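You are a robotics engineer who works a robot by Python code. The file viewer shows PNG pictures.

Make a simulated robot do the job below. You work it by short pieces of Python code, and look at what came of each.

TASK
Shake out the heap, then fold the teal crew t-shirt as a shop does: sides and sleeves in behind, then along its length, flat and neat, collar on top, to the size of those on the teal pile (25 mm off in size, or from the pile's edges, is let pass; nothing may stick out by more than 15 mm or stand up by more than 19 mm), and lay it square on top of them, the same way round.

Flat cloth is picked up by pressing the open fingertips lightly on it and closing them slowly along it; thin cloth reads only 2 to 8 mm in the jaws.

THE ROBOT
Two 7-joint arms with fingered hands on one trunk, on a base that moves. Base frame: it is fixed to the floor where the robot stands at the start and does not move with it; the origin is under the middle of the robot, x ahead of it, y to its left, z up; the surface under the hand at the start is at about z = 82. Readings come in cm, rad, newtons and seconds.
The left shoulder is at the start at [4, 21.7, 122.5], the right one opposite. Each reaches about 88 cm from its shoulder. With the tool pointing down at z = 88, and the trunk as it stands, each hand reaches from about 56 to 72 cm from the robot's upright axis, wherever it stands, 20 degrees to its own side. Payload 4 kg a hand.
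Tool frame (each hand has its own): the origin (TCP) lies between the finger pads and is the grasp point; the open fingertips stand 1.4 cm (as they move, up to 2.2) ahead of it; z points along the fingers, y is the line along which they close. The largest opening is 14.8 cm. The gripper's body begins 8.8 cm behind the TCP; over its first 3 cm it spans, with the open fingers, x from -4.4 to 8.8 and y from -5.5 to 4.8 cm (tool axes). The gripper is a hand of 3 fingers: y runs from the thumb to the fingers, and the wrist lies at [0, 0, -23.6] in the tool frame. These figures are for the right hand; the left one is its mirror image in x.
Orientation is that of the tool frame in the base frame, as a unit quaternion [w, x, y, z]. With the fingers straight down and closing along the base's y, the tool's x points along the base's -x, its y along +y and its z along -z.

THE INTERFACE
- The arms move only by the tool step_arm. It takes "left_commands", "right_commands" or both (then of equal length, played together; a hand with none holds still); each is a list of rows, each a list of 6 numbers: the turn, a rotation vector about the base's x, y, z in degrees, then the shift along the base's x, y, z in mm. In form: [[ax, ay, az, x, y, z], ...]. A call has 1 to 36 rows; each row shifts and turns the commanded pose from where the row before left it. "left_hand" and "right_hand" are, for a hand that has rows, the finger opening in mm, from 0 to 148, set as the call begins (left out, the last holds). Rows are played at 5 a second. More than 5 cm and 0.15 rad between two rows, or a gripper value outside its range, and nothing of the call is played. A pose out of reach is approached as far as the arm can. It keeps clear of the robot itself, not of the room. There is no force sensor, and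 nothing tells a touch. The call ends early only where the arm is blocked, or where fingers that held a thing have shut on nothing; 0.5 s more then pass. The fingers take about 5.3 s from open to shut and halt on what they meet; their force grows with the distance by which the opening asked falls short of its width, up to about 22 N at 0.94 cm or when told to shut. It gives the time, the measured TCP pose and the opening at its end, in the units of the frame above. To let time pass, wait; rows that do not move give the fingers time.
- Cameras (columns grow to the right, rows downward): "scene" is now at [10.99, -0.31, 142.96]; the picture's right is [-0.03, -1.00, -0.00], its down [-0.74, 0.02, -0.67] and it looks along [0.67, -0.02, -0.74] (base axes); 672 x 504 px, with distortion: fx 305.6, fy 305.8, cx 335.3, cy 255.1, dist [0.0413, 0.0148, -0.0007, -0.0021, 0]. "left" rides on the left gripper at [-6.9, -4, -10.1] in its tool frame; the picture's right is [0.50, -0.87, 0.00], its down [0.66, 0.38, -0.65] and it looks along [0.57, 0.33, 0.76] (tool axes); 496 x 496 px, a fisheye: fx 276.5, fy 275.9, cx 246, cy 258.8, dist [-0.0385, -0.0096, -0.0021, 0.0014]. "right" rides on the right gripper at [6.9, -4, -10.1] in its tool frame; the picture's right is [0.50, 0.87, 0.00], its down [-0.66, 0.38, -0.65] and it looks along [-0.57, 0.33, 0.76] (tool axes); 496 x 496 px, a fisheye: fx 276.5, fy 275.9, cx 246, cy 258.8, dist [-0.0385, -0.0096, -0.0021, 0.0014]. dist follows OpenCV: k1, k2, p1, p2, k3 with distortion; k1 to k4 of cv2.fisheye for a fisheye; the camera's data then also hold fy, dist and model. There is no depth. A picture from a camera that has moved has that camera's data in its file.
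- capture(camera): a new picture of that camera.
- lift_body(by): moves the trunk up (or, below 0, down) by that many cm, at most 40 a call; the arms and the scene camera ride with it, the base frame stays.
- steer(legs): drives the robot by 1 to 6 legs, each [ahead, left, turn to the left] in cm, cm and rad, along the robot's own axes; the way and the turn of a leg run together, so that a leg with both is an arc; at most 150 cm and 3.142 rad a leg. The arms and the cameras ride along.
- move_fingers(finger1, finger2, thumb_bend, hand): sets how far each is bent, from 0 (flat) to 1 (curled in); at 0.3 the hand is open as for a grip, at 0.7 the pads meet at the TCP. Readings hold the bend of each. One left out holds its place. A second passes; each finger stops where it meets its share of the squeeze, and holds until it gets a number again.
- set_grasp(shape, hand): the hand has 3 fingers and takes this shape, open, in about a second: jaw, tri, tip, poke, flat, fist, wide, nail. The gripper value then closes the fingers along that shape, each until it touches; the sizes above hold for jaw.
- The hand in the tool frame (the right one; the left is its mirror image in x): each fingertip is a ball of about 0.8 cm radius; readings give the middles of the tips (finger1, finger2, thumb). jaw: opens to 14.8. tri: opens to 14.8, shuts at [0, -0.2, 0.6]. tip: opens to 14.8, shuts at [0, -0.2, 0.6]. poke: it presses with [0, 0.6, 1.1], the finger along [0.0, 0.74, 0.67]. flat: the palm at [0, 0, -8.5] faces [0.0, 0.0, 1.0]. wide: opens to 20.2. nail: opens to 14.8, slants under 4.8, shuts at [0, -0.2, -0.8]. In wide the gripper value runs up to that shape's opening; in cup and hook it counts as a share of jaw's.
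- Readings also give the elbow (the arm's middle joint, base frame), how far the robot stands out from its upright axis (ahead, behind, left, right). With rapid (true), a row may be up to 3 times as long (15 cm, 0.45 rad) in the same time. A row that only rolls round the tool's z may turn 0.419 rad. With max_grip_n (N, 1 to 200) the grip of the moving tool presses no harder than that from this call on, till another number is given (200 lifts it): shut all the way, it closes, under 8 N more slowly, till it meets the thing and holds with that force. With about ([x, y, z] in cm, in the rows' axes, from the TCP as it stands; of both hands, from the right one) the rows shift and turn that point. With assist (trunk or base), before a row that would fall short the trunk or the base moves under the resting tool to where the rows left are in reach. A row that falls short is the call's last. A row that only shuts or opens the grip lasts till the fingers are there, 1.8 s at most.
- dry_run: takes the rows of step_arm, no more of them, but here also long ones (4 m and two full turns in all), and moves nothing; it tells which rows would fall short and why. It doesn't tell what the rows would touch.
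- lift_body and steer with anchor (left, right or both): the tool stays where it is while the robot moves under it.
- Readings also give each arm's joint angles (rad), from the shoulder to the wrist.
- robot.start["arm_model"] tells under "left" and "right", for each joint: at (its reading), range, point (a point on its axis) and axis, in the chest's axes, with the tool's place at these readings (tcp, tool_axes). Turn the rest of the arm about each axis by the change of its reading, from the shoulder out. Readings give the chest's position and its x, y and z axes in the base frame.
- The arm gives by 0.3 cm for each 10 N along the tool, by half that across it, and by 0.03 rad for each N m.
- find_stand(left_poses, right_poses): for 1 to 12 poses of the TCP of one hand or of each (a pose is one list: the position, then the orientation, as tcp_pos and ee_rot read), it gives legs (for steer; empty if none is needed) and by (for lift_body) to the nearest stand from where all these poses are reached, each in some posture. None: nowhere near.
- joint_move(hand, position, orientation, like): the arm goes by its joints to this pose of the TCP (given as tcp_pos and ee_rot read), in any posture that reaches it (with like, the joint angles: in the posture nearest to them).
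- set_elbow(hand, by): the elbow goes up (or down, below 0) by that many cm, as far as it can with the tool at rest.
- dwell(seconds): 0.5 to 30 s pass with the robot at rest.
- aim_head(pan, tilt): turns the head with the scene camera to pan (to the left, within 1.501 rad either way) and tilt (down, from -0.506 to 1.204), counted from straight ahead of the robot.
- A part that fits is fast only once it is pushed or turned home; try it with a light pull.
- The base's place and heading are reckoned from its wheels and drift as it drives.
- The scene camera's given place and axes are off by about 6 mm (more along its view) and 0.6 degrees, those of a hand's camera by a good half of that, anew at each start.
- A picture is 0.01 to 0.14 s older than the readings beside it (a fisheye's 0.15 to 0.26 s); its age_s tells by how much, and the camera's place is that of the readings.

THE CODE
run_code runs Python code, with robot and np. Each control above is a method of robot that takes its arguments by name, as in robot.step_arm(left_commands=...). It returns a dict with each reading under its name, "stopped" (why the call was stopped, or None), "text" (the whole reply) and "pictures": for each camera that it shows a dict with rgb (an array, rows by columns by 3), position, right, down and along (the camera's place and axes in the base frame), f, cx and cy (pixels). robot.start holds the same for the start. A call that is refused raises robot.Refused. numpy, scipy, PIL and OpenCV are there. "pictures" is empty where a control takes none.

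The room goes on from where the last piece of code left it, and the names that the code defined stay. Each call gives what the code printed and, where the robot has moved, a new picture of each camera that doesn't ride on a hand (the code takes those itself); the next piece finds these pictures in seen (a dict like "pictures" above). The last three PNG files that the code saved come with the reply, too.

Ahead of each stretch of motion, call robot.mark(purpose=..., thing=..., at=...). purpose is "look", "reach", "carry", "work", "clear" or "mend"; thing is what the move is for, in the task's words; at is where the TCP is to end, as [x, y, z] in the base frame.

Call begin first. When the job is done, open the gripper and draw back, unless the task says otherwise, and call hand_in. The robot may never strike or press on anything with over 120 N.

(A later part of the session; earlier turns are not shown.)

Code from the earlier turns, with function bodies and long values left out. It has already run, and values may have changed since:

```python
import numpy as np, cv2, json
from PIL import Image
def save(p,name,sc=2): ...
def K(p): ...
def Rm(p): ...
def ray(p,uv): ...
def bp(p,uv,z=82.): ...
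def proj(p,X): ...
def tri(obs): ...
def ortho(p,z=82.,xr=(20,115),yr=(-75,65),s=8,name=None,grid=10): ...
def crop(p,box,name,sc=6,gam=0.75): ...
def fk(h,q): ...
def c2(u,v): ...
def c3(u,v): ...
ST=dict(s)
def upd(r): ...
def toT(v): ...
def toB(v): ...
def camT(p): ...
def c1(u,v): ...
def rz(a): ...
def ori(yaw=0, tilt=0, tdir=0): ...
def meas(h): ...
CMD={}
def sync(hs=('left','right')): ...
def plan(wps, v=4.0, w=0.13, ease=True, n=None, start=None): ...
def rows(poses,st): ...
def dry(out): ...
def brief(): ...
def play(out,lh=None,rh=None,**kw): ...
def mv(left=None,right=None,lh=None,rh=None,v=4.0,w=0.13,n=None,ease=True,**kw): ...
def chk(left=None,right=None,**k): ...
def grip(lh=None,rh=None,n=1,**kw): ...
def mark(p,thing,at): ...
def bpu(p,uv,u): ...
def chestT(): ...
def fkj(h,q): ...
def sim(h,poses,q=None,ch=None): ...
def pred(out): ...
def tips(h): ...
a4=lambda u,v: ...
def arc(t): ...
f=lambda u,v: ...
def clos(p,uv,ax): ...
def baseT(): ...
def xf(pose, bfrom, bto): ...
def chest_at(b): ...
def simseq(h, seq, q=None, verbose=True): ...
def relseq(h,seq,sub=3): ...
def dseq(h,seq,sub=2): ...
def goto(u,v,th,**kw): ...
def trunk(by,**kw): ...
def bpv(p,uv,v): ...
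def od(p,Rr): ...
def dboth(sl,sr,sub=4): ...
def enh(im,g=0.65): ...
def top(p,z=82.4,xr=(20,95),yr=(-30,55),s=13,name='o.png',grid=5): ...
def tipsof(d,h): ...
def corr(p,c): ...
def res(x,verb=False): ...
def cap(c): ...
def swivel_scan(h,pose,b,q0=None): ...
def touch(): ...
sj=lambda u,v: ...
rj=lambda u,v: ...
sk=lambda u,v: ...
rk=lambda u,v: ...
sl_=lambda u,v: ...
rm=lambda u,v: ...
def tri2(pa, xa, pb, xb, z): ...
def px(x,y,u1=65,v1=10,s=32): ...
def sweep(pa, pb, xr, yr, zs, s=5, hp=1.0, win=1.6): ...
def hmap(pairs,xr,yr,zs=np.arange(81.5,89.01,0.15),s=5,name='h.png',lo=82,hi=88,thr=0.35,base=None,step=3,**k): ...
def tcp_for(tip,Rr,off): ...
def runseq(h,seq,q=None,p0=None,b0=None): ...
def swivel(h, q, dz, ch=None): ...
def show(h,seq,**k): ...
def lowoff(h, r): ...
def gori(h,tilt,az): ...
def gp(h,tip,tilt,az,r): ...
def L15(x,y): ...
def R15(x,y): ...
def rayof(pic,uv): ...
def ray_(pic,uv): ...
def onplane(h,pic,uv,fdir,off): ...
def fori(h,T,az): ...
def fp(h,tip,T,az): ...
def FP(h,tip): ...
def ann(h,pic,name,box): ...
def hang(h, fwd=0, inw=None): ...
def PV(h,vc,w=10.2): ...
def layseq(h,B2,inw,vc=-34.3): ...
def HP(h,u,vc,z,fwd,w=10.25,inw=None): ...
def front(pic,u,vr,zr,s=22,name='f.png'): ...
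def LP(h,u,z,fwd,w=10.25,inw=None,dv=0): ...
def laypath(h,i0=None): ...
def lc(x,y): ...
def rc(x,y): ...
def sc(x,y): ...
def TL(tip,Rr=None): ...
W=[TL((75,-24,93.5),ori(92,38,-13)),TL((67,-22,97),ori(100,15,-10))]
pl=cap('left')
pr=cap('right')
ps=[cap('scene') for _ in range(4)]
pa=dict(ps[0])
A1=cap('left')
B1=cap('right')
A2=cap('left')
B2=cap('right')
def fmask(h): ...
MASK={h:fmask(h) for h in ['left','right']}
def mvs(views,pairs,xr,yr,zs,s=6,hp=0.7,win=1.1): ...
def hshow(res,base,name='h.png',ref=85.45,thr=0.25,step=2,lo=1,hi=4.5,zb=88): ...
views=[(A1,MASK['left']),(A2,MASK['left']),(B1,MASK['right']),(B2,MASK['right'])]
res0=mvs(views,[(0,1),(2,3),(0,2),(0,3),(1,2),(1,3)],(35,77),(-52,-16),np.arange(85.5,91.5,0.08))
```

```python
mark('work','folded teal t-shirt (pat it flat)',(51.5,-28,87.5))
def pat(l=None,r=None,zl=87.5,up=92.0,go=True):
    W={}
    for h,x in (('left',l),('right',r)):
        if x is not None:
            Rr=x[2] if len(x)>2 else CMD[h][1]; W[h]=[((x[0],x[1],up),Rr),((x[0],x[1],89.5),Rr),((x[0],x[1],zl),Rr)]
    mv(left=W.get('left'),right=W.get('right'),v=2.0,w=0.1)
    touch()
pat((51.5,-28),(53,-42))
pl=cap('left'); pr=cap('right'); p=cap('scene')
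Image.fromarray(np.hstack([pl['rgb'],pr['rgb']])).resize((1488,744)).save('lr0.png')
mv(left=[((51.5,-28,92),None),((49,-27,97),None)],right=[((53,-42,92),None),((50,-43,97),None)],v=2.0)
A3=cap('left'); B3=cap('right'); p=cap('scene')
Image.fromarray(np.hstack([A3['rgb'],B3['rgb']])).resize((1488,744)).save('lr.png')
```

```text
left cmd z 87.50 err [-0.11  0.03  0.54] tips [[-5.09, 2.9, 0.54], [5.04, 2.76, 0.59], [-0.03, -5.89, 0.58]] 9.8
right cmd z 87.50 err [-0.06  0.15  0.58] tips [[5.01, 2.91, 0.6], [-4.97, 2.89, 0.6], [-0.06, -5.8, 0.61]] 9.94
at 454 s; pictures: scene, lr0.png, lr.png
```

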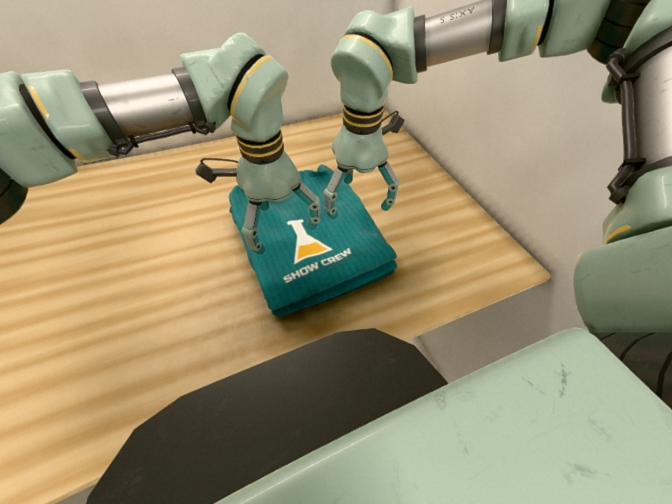

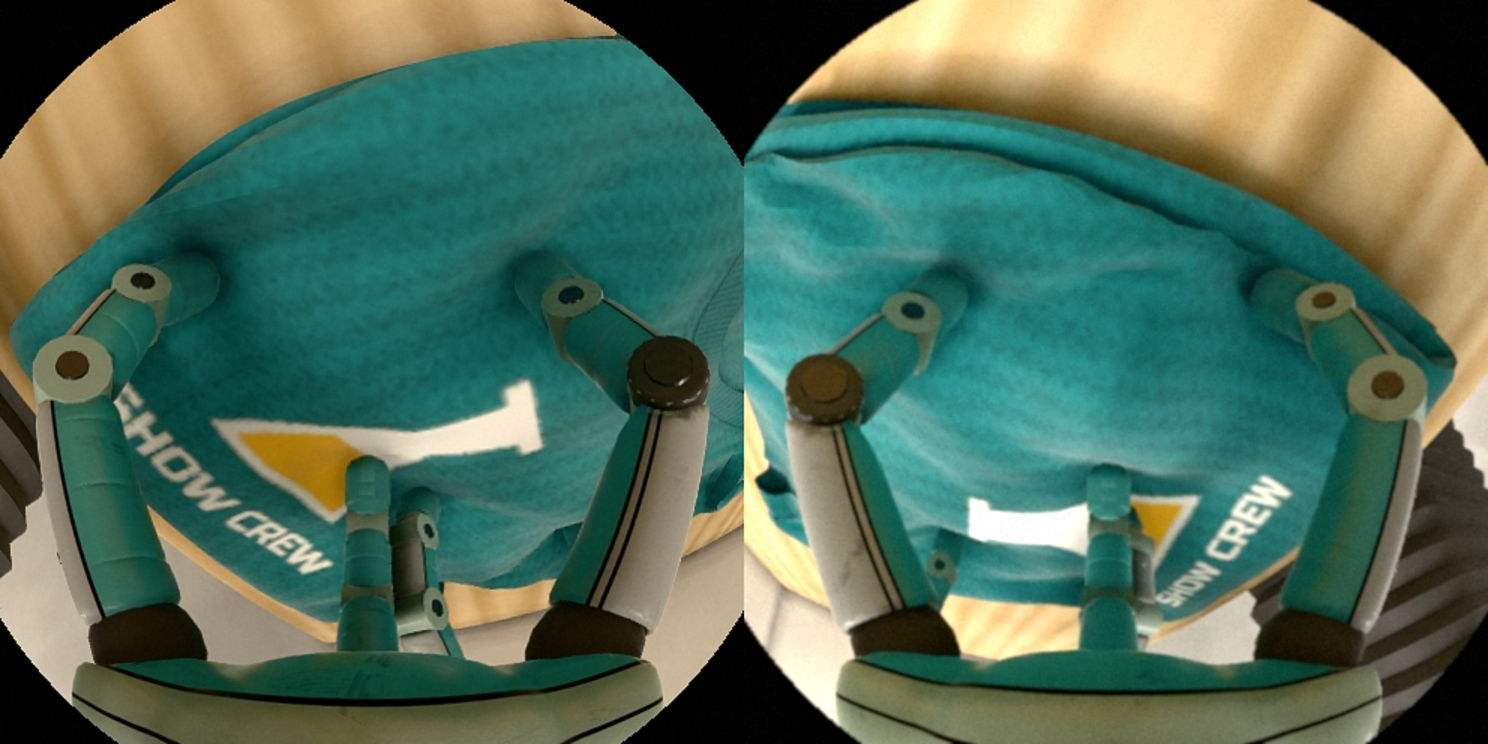

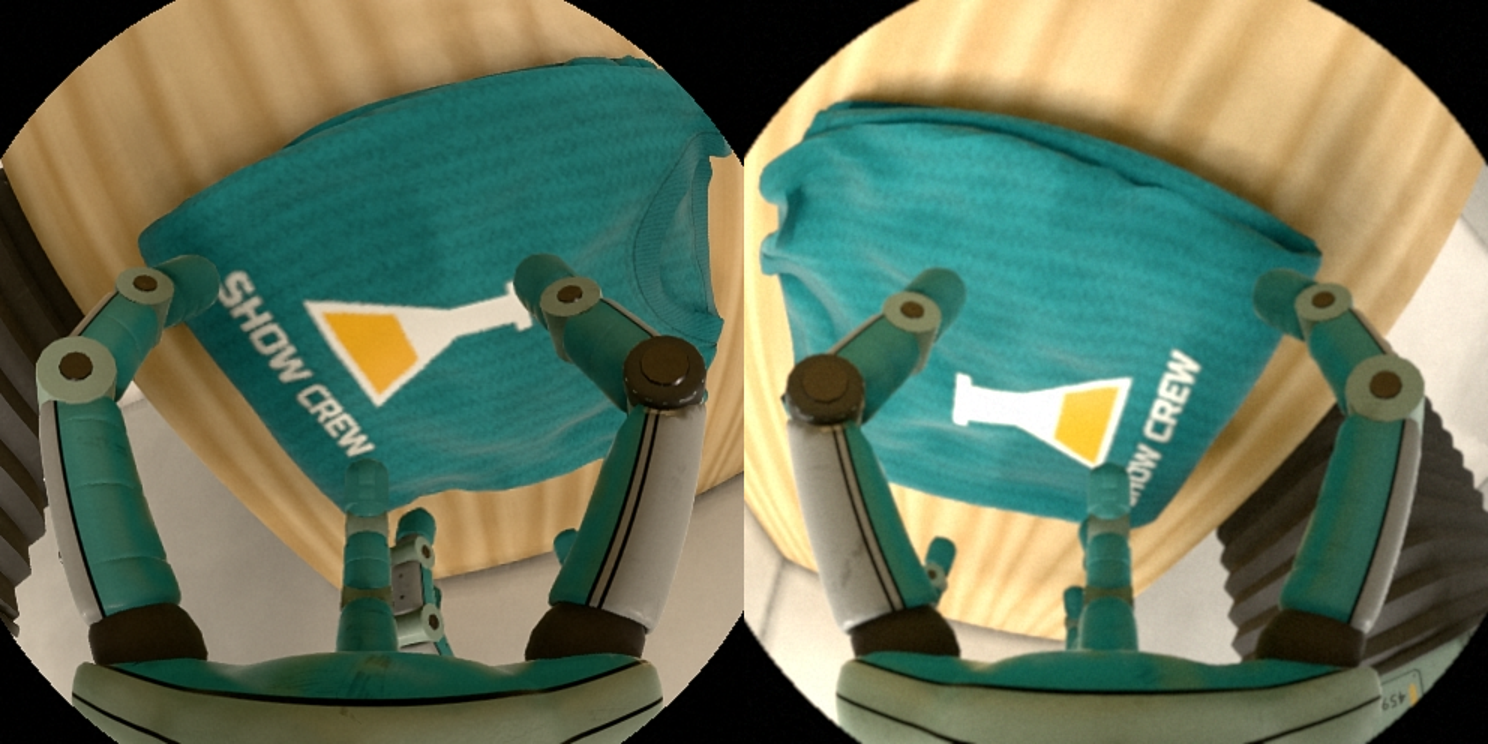

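```python
k=496/650
def a2(x,y): return (x*k-.1,(y-650)*k-.1)
def b2(x,y): return ((x-650)*k-.1,(y-650)*k-.1)
print('before')
for nm,a,b in [('flask BL',(168,975),(1002,1062)),('flask BR',(237,1042),(1037,989)),('top L',(313,956),(888,1023)),('top R',(340,984),(890,982)),('W',(232,1062),(1080,968))]:
    X,e=tri([(A2,a2(*a)),(B2,b2(*b))]); print(nm,X.round(1),e)
print('after')
for nm,a,b in [('flask BL',(303,300),(1103,470)),('flask BR',(379,407),(1131,377)),('top R',(535,326),(955,374)),('W',(369,441),(1186,351))]:
    X,e=tri([(A3,L15(*a)),(B3,R15(*b))]); print(nm,X.round(1),e)
```

```text
before
flask BL [ 45.6 -28.1  88.9] [0.2, 0.2]
flask BR [ 46.6 -36.4  88.5] [0.05, 0.05]
top L [ 55.9 -30.1  89.3] [0.17, 0.17]
top R [ 56.6 -33.5  88.5] [0.15, 0.15]
W [ 44.4 -39.   88.2] [0.0, 0.0]
after
flask BL [ 45.2 -28.1  88.4] [0.04, 0.04]
flask BR [ 46.4 -36.5  88.1] [0.05, 0.05]
top R [ 56.5 -33.5  88.5] [0.05, 0.05]
W [ 44.4 -39.4  88.1] [0.21, 0.21]
at 454 s; pictures: none, as the robot has not moved
```

```python
mark('work','folded teal t-shirt (pat it flat)',(44.5,-27.5,87.7))
pat((44.3,-27.5),(45.3,-41.8),zl=87.7)
mv(left=[((44.3,-27.5,91.5),None),((50,-27,92.5),None),((57,-26.3,91.5),None),((57,-26.3,89.5),None),((57,-26.3,87.7),None)],
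   right=[((45.3,-41.8,91.5),None),((52,-41,92.5),None),((59,-40.5,91.5),None),((59,-40.5,89.5),None),((59,-40.5,87.7),None)],v=2.0)
touch()
mv(left=[((57,-26.3,92),None),((56,-23,100),None)],right=[((59,-40.5,92),None),((59,-44,100),None)],v=2.0)
A4=cap('left'); B4=cap('right'); p=cap('scene'); brief()
Image.fromarray(np.hstack([A4['rgb'],B4['rgb']])).resize((1488,744)).save('lr.png')
top(p,z=87.6,xr=(30,80),yr=(-60,-10),s=19,name='o.png')
```

```text
left cmd z 87.70 err [-0.12  0.05  0.43] tips [[-5.01, 2.87, 0.44], [5.11, 2.93, 0.63], [0.01, -6.03, 0.59]] 10.04
right cmd z 87.70 err [-0.05  0.12  0.45] tips [[4.91, 2.99, 0.51], [-4.95, 2.87, 0.59], [-0.06, -5.8, 0.61]] 10.01
left cmd z 87.70 err [-0.05 -0.01  0.45] tips [[-4.97, 2.93, 0.59], [5.11, 2.93, 0.63], [-0.02, -5.79, 0.7]] 9.97
right cmd z 87.70 err [-0.04  0.13  0.48] tips [[5.09, 2.86, 0.54], [-4.95, 2.87, 0.59], [-0.06, -5.8, 0.61]] 9.97
left tcp [ 55.95 -22.99 100.03] err [-0.05  0.01  0.03] z-axis [ 0.  0. -1.] w 10.01 elbow [ 41.   1. 124.] q [1.709, 0.049, -1.632, 1.216, -2.042, 1.901, 0.726]
right tcp [ 59.04 -43.99 100.05] err [0.04 0.01 0.05] z-axis [ 0. -0. -1.] w 10.08 elbow [ 35. -59. 129.] q [1.955, 0.586, -2.1, 1.389, -1.672, 1.595, 0.375]
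base [  1.1 -18.8] -0.002 chest z 118.71 t 463.0 stopped None
at 463 s; pictures: scene, lr.png, o.png
```

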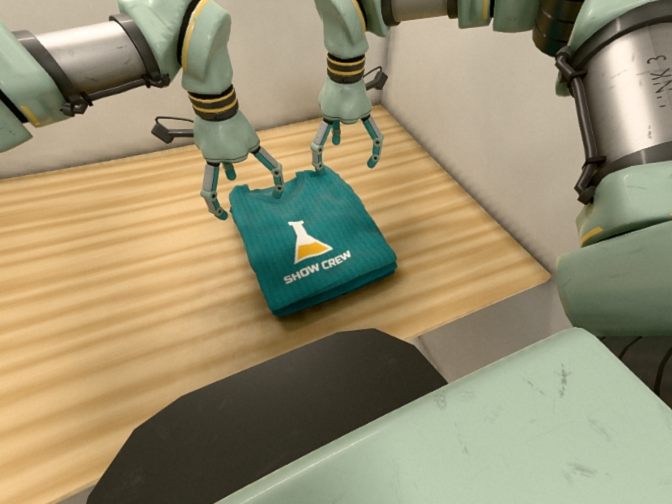

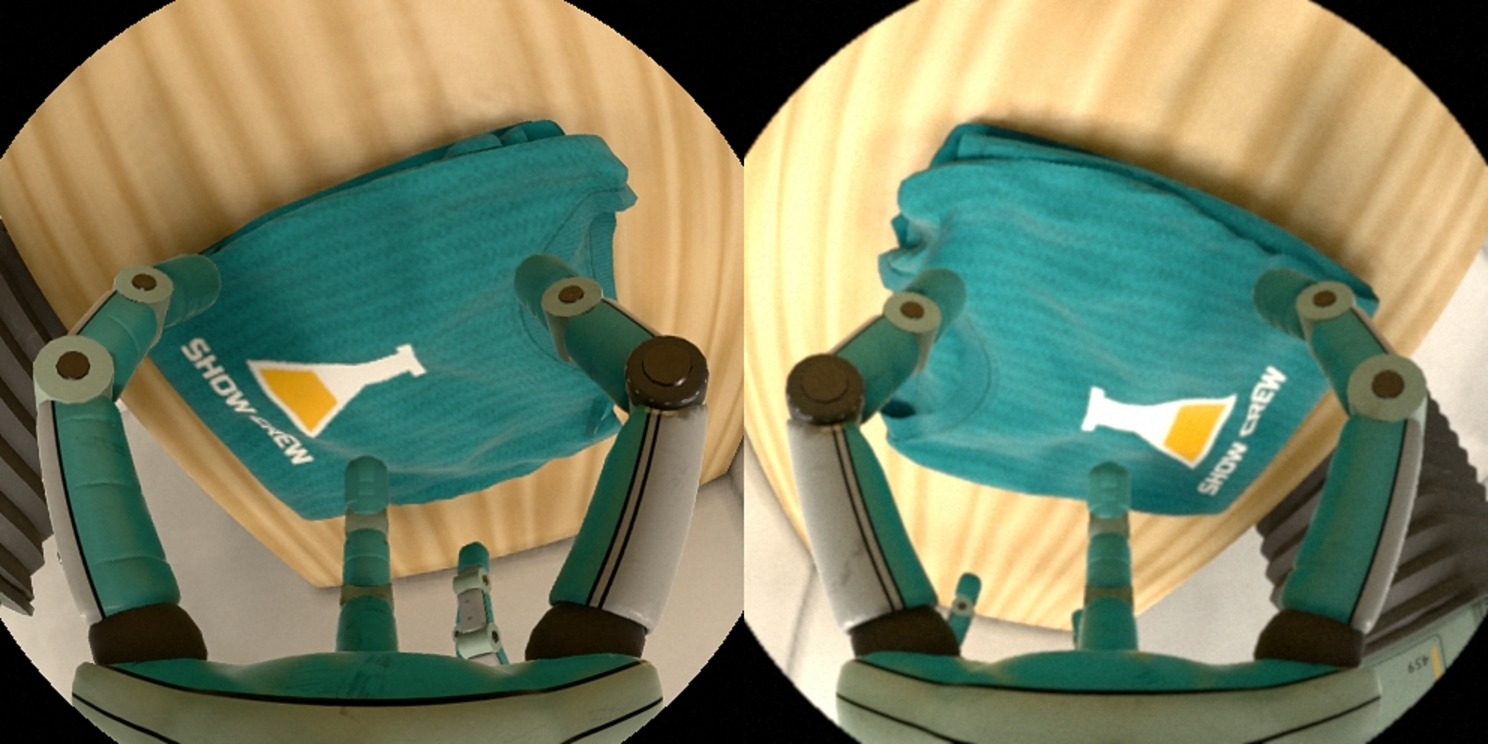

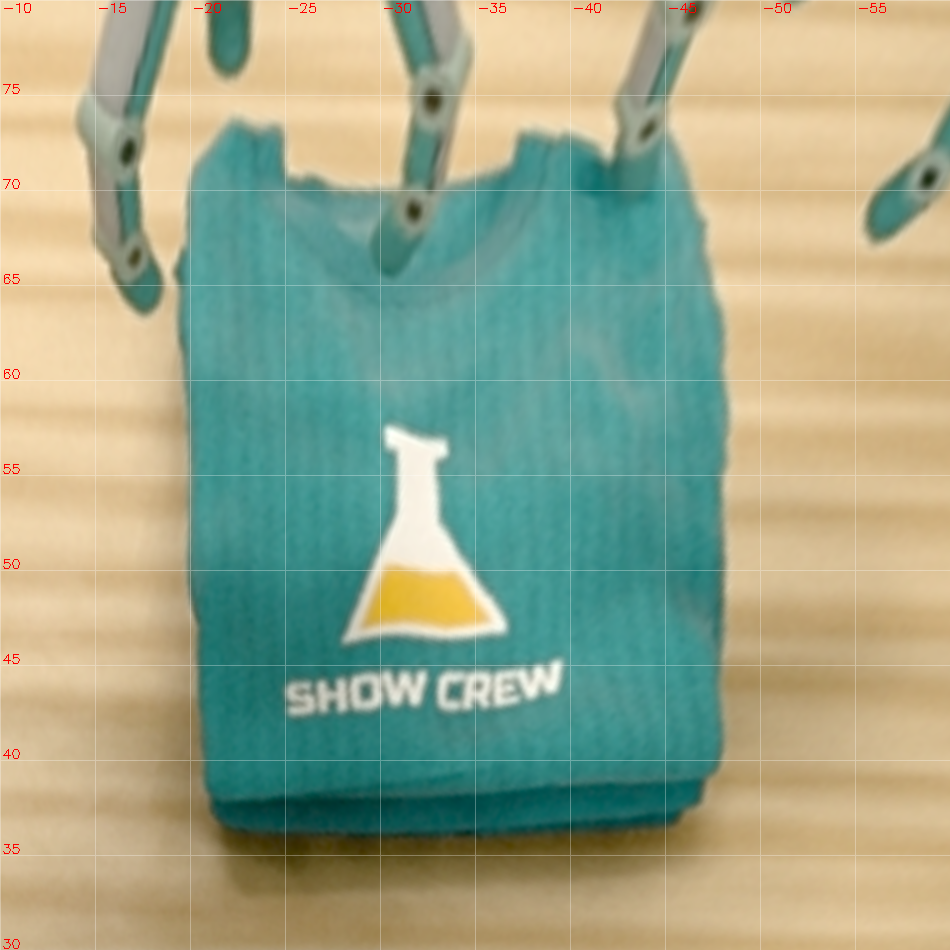

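```python
mark('reach','right shoulder of the folded teal t-shirt (pat it flat)',(64,-41,98))
mv(left=[((52,-19,99),ori(105))],right=[((64,-42,98),ori(68))],v=1.5,w=0.06)
A5=cap('left'); B5=cap('right'); p=cap('scene')
Image.fromarray(np.hstack([A5['rgb'],B5['rgb']])).resize((1488,744)).save('lr.png')
views=[(A4,MASK['left']),(A5,MASK['left']),(B4,MASK['right']),(B5,MASK['right'])]
zs=np.arange(86.0,90.5,0.08)
res1=mvs(views,[(0,1),(2,3),(0,1),(2,3),(0,2),(0,3),(1,2),(1,3)],(35,77),(-52,-16),zs,win=1.4)
hshow(res1,p,ref=85.7,thr=0.2,lo=1,hi=4)
```

```text
at 465 s; pictures: scene, lr.png, h.png
```

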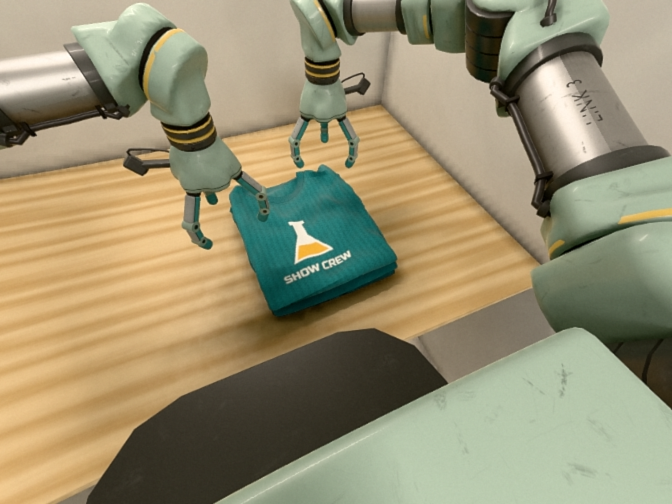

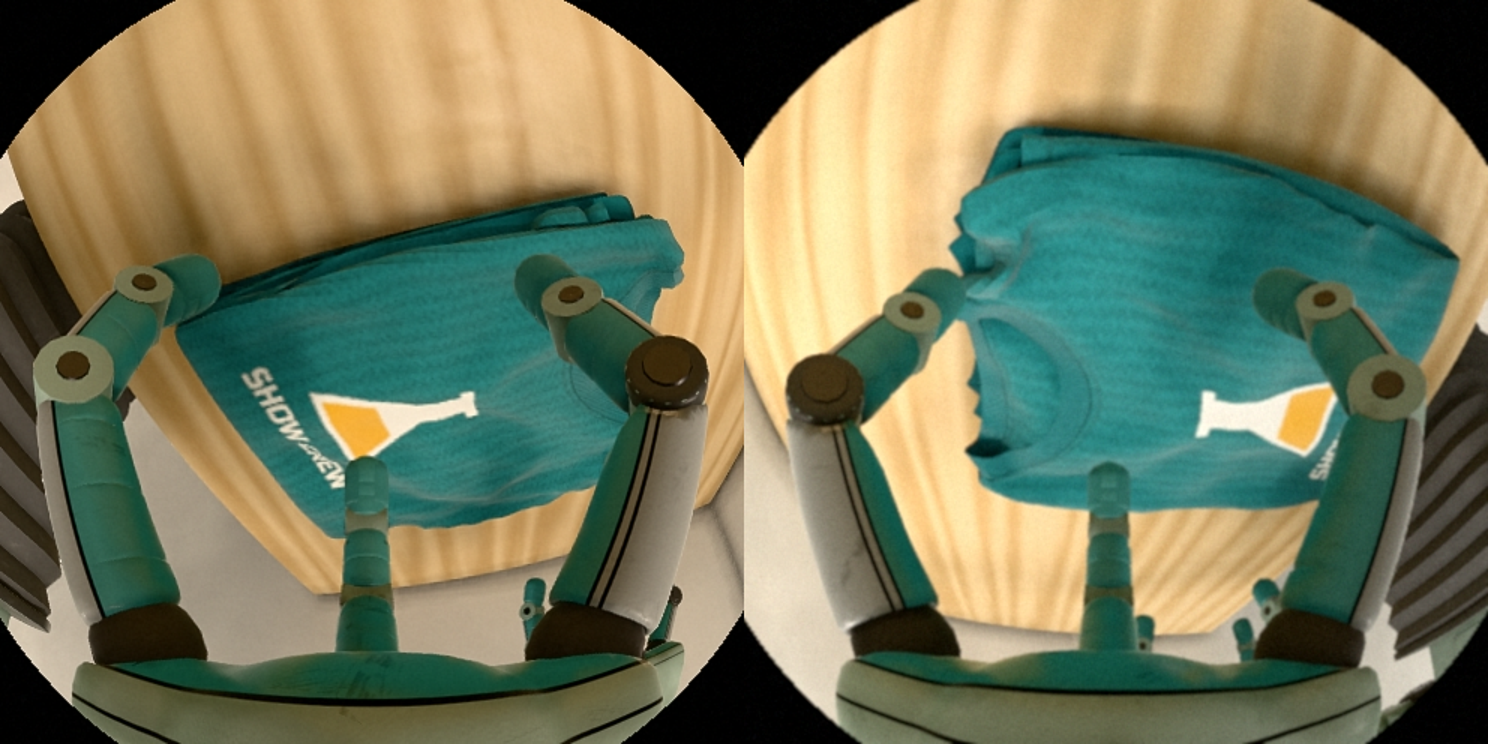

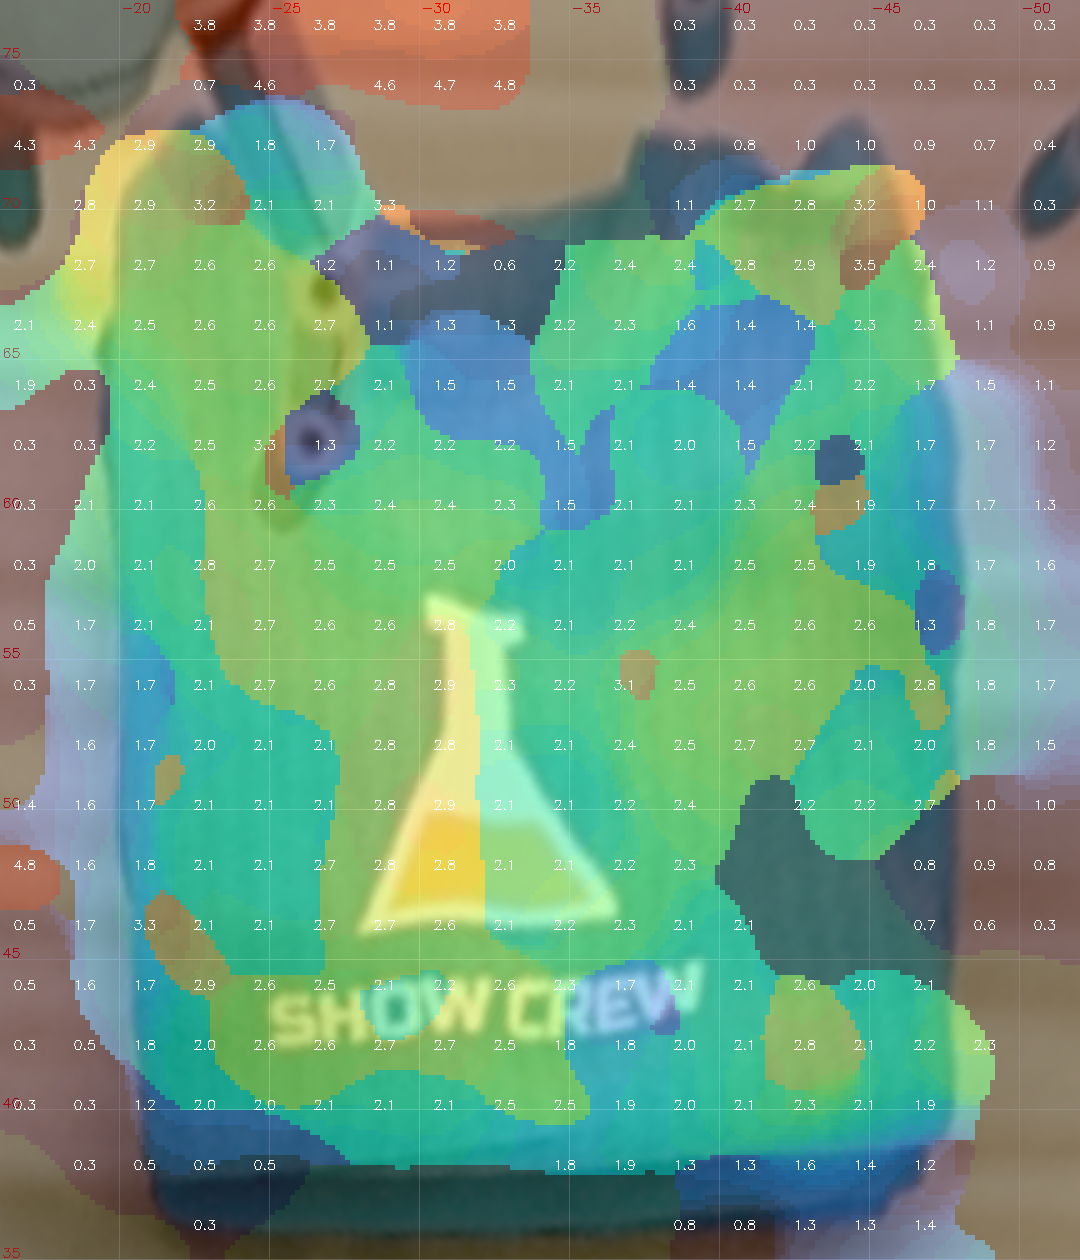

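```python
mark('work','shoulders of the folded teal t-shirt (pat them flat)',(66,-41,87.7))
R1=ori(50); R2=ori(130)
w1=[((65.7,-39.3,92),R1),((65.7,-39.5,90.4),R1),((66.0,-41.0,89.3),R1),((66.0,-41.0,87.7),R1)]
print(chk(right=w1))
mv(right=w1,v=1.2,w=0.08); touch()
w2=[((66,-41,92),R1),((65,-33,94),ori(90)),((64.6,-25.9,92),R2),((64.6,-25.9,90),R2),((64.6,-25.9,87.7),R2)]
wl=[((51,-15,100),None),((48,-7,101),None),((47,-4,101),None),((47,-4,101),None),((47,-4,101),None)]
print(chk(left=wl,right=w2))
mv(left=wl,right=w2,v=2.0,w=0.12); touch()
mv(right=[((64.6,-25.9,92),R2),((62,-30,100),ori(120))],v=2.0)
B6=cap('right'); A6=cap('left'); brief()
ps=[cap('scene') for _ in range(4)]; pa=dict(ps[0]); pa['rgb']=np.mean([x['rgb'] for x in ps],0).astype(np.uint8)
crop(pa,(220,155,350,235),'c.png',10,0.6)
Image.fromarray(np.hstack([A6['rgb'],B6['rgb']])).resize((1488,744)).save('lr.png')
```

```text
['every row is in reach']
left cmd z 99.00 err [-0.15  0.14  0.02] tips [[-5.0, 2.92, 0.58], [5.11, 2.93, 0.63], [-0.02, -5.79, 0.7]] 10.01
right cmd z 87.70 err [0.02 0.16 0.35] tips [[5.15, 2.93, 0.52], [-5.06, 2.96, 0.55], [-0.06, -5.8, 0.61]] 10.08
['every row is in reach']
left cmd z 101.00 err [-0.09  0.11  0.03] tips [[-5.0, 2.92, 0.58], [5.11, 2.93, 0.63], [-0.02, -5.79, 0.7]] 10.01
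right cmd z 87.70 err [0.   0.29 0.37] tips [[4.94, 2.88, 0.57], [-5.08, 2.94, 0.6], [-0.06, -5.8, 0.61]] 10.04
left tcp [ 46.96  -3.99 100.98] err [-0.04  0.01 -0.02] z-axis [ 0. -0. -1.] w 10.01 elbow [ 36.  22. 124.] q [1.723, 0.635, -1.58, 1.934, -2.068, 1.95, 0.927]
right tcp [ 61.98 -29.98  99.96] err [-0.02  0.02 -0.04] z-axis [ 0. -0. -1.] w 10.01 elbow [ 40. -47. 128.] q [1.876, 0.262, -2.028, 1.159, -1.632, 1.621, -0.22]
base [  1.1 -18.8] -0.002 chest z 118.79 t 476.7 stopped None
at 477 s; pictures: scene, c.png, lr.png
```

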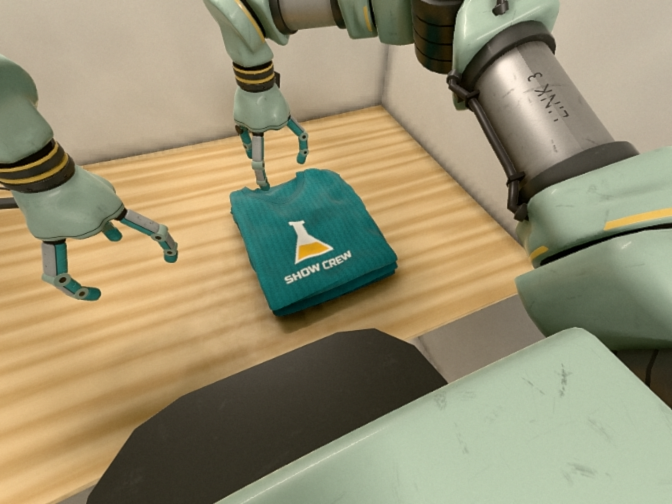

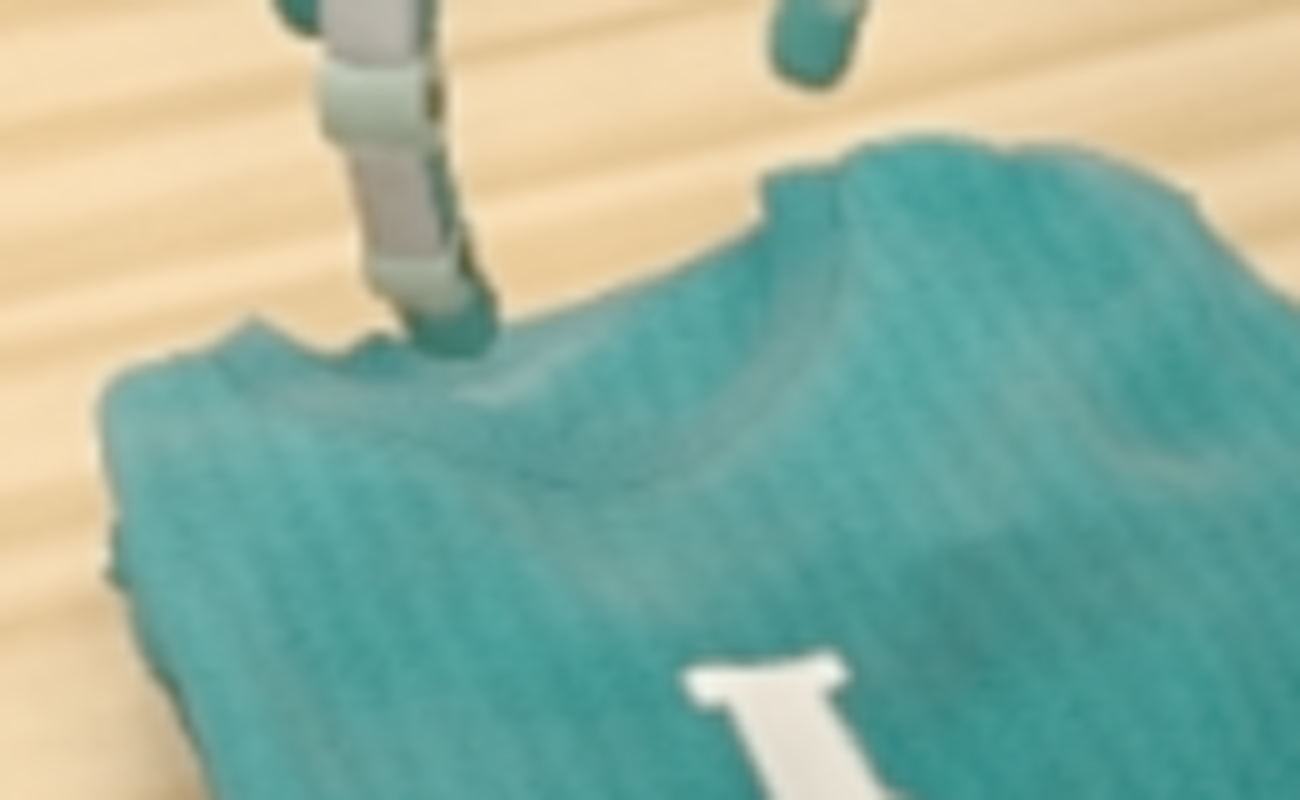

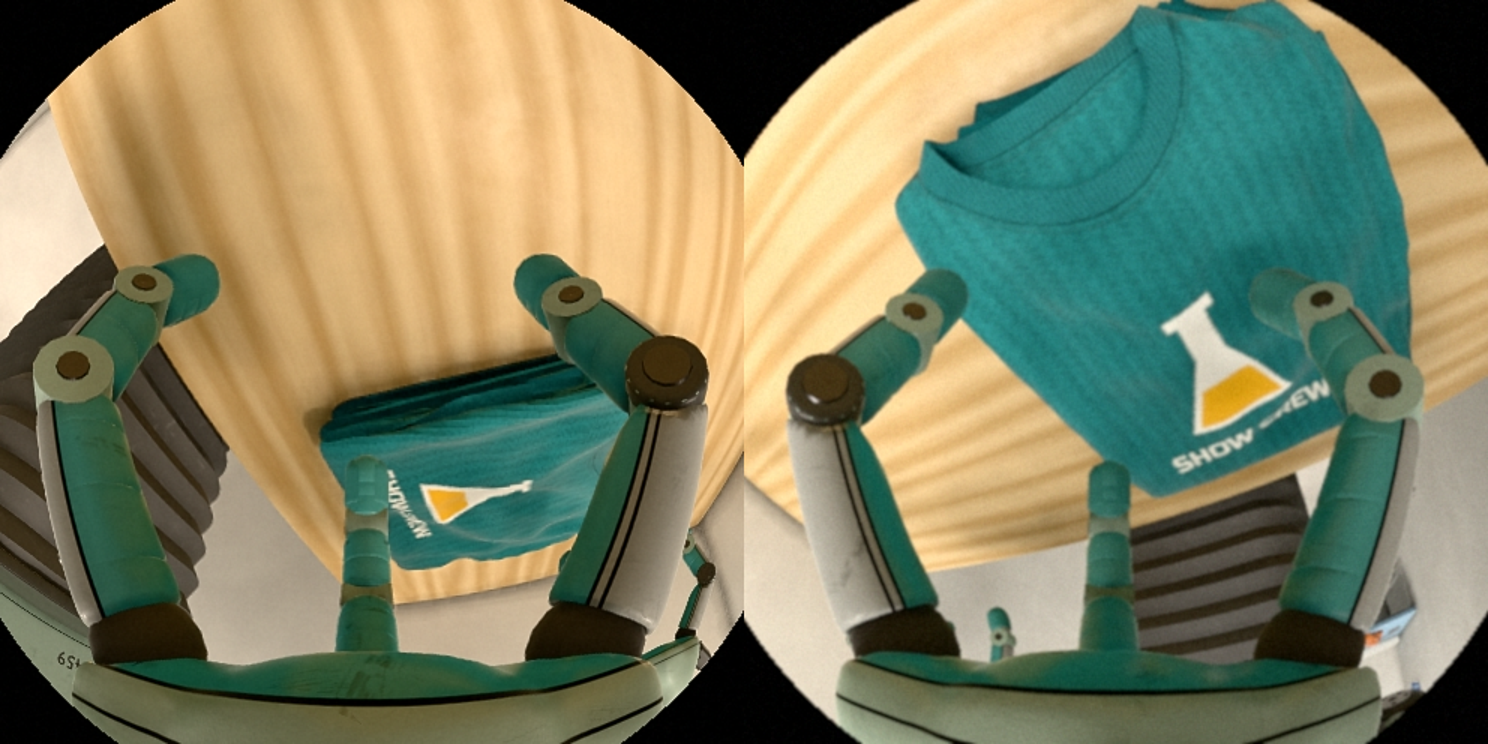

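```python
mark('reach','folded teal t-shirt (pat it flat)',(53,-33.2,99))
mv(right=[((57.5,-34.5,100),ori(120))],v=2.0)
B7=cap('right')
mv(right=[((52,-33.2,99),ori(120))],v=2.0)
B8=cap('right'); p=cap('scene')
views=[(B6,MASK['right']),(B7,MASK['right']),(B8,MASK['right']),(A6,MASK['left'])]
res2=mvs(views,[(0,1),(1,2),(0,2)],(35,77),(-52,-16),np.arange(86.0,90.5,0.06),win=1.2)
hshow(res2,pa,ref=85.7,thr=0.2,lo=1,hi=4)
Image.fromarray(np.hstack([B7['rgb'],B8['rgb']])).resize((1488,744)).save('lr.png')
```

```text
at 480 s; pictures: scene, h.png, lr.png
```

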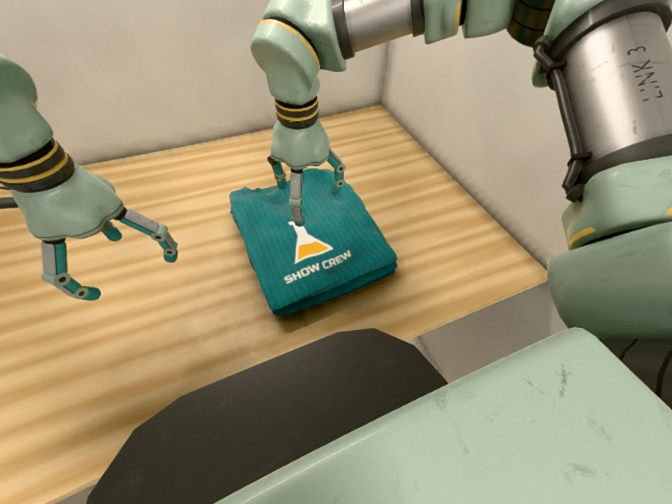

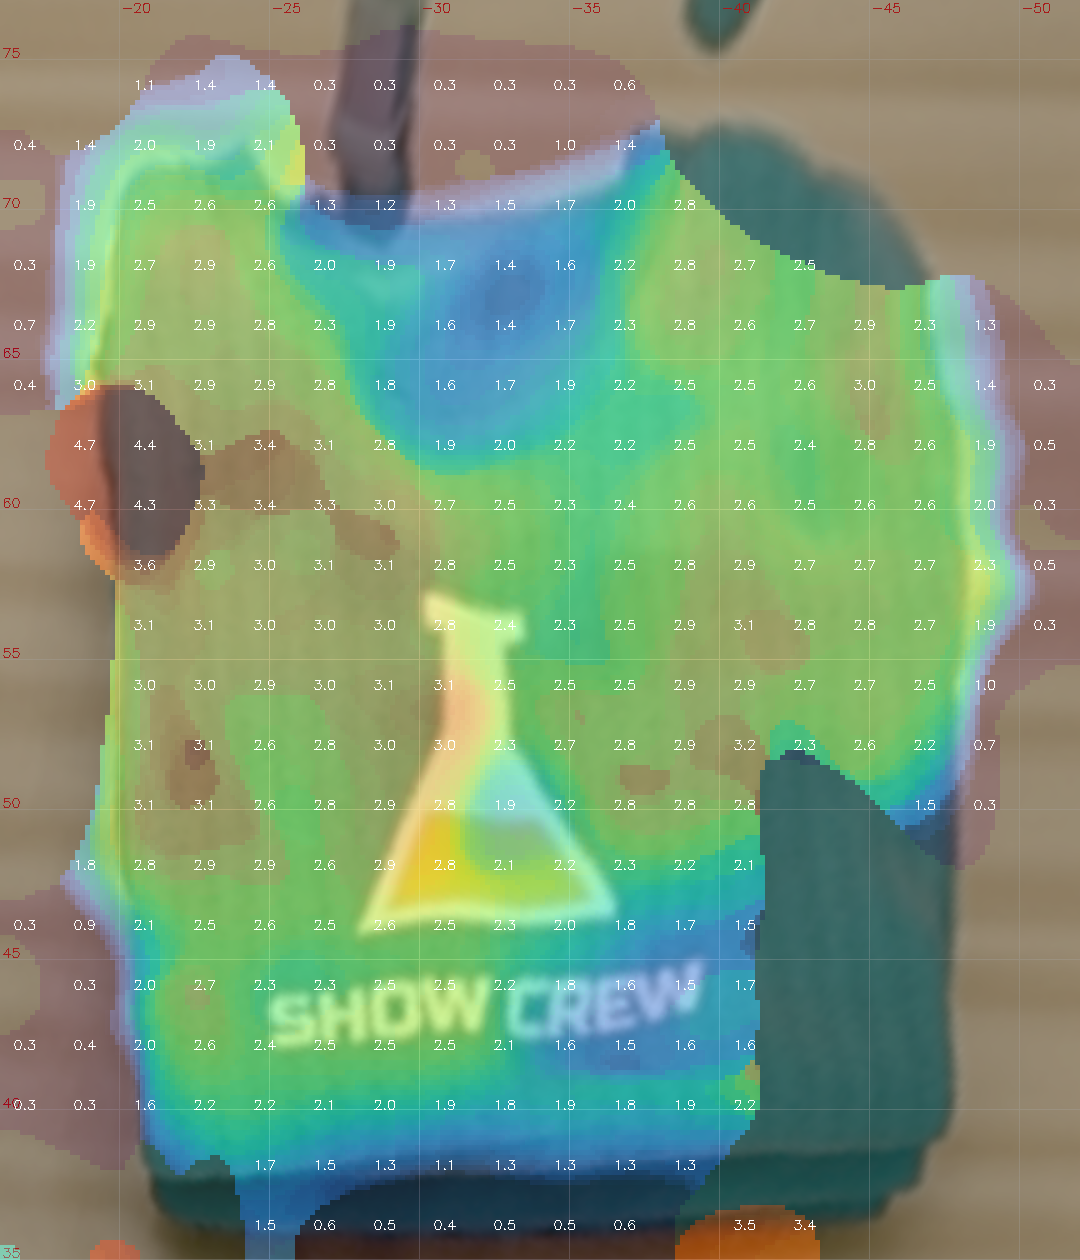

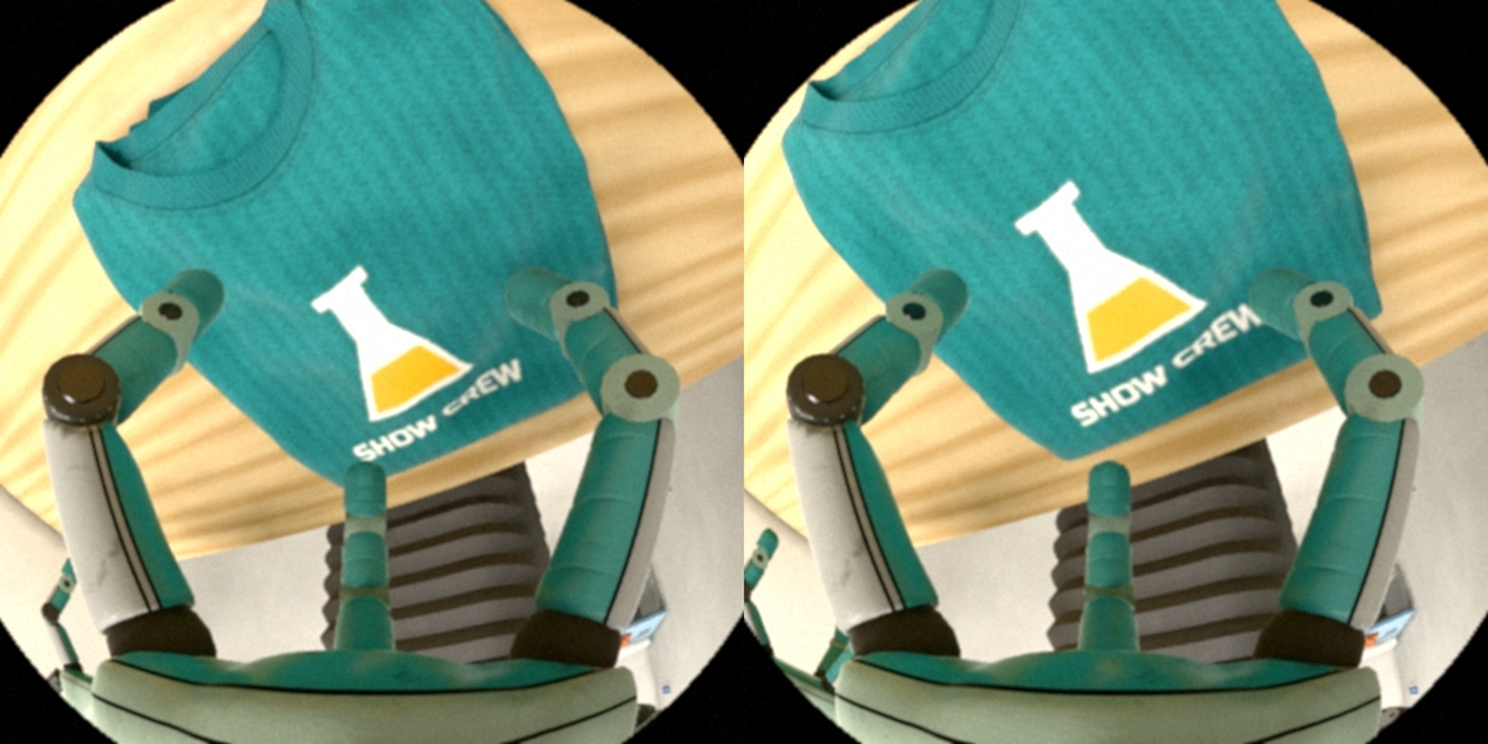

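```python
mark('work','folded teal t-shirt (pat it flat)',(55.3,-25.8,87.7))
RA=ori(100); RB=ori(45)
mv(right=[((55.3,-25.8,92),RA),((55.3,-25.8,89.8),RA),((55.3,-25.8,87.7),RA)],v=2.0,w=0.12); touch()
mv(right=[((55.3,-25.8,91.5),RA),((57,-32,92.5),ori(72)),((58.5,-39.2,91.5),RB),((58.5,-39.2,89.8),RB),((58.5,-39.2,87.7),RB)],v=2.0,w=0.12); touch()
mark('clear','folded teal t-shirt',(52,-40,103))
mv(right=[((58.5,-39.2,92),RB),((60,-37,101),ori(80))],v=2.5,w=0.12)
C1=cap('right')
mv(right=[((54,-39,102),ori(80))],v=2.5)
C2=cap('right')
mv(right=[((49,-42,103),ori(80))],v=2.5)
C3=cap('right'); p=cap('scene'); brief()
views=[(C1,MASK['right']),(C2,MASK['right']),(C3,MASK['right'])]
res3=mvs(views,[(0,1),(1,2),(0,2)],(35,77),(-52,-16),np.arange(86.0,90.5,0.06),win=1.2)
hshow(res3,pa,ref=85.7,thr=0.2,lo=1,hi=4)
Image.fromarray(np.hstack([C1['rgb'],C3['rgb']])).resize((1488,744)).save('lr.png')
```

```text
left cmd z 101.00 err [-0.08  0.02 -0.01] tips [[-5.0, 2.92, 0.58], [5.11, 2.93, 0.63], [-0.02, -5.79, 0.7]] 10.01
right cmd z 87.70 err [-0.02  0.11  0.43] tips [[4.94, 2.88, 0.57], [-4.95, 2.88, 0.66], [-0.06, -5.8, 0.61]] 9.97
left cmd z 101.00 err [-0.08 -0.01  0.  ] tips [[-5.0, 2.92, 0.58], [5.11, 2.93, 0.63], [-0.02, -5.79, 0.7]] 10.01
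right cmd z 87.70 err [-0.01  0.05  0.46] tips [[5.0, 2.91, 0.45], [-4.95, 2.88, 0.66], [-0.06, -5.8, 0.61]] 9.97
left tcp [ 46.97  -4.07 100.98] err [-0.03 -0.07 -0.02] z-axis [ 0. -0. -1.] w 10.01 elbow [ 36.  22. 124.] q [1.721, 0.635, -1.58, 1.93, -2.068, 1.95, 0.925]
right tcp [ 48.97 -41.98 102.96] err [-0.03  0.02 -0.04] z-axis [-0. -0. -1.] w 10.08 elbow [ 31. -63. 132.] q [2.084, 0.737, -2.058, 1.852, -1.728, 1.623, 0.682]
base [  1.1 -18.8] -0.002 chest z 118.77 t 491.6 stopped None
at 492 s; pictures: scene, h.png, lr.png
```

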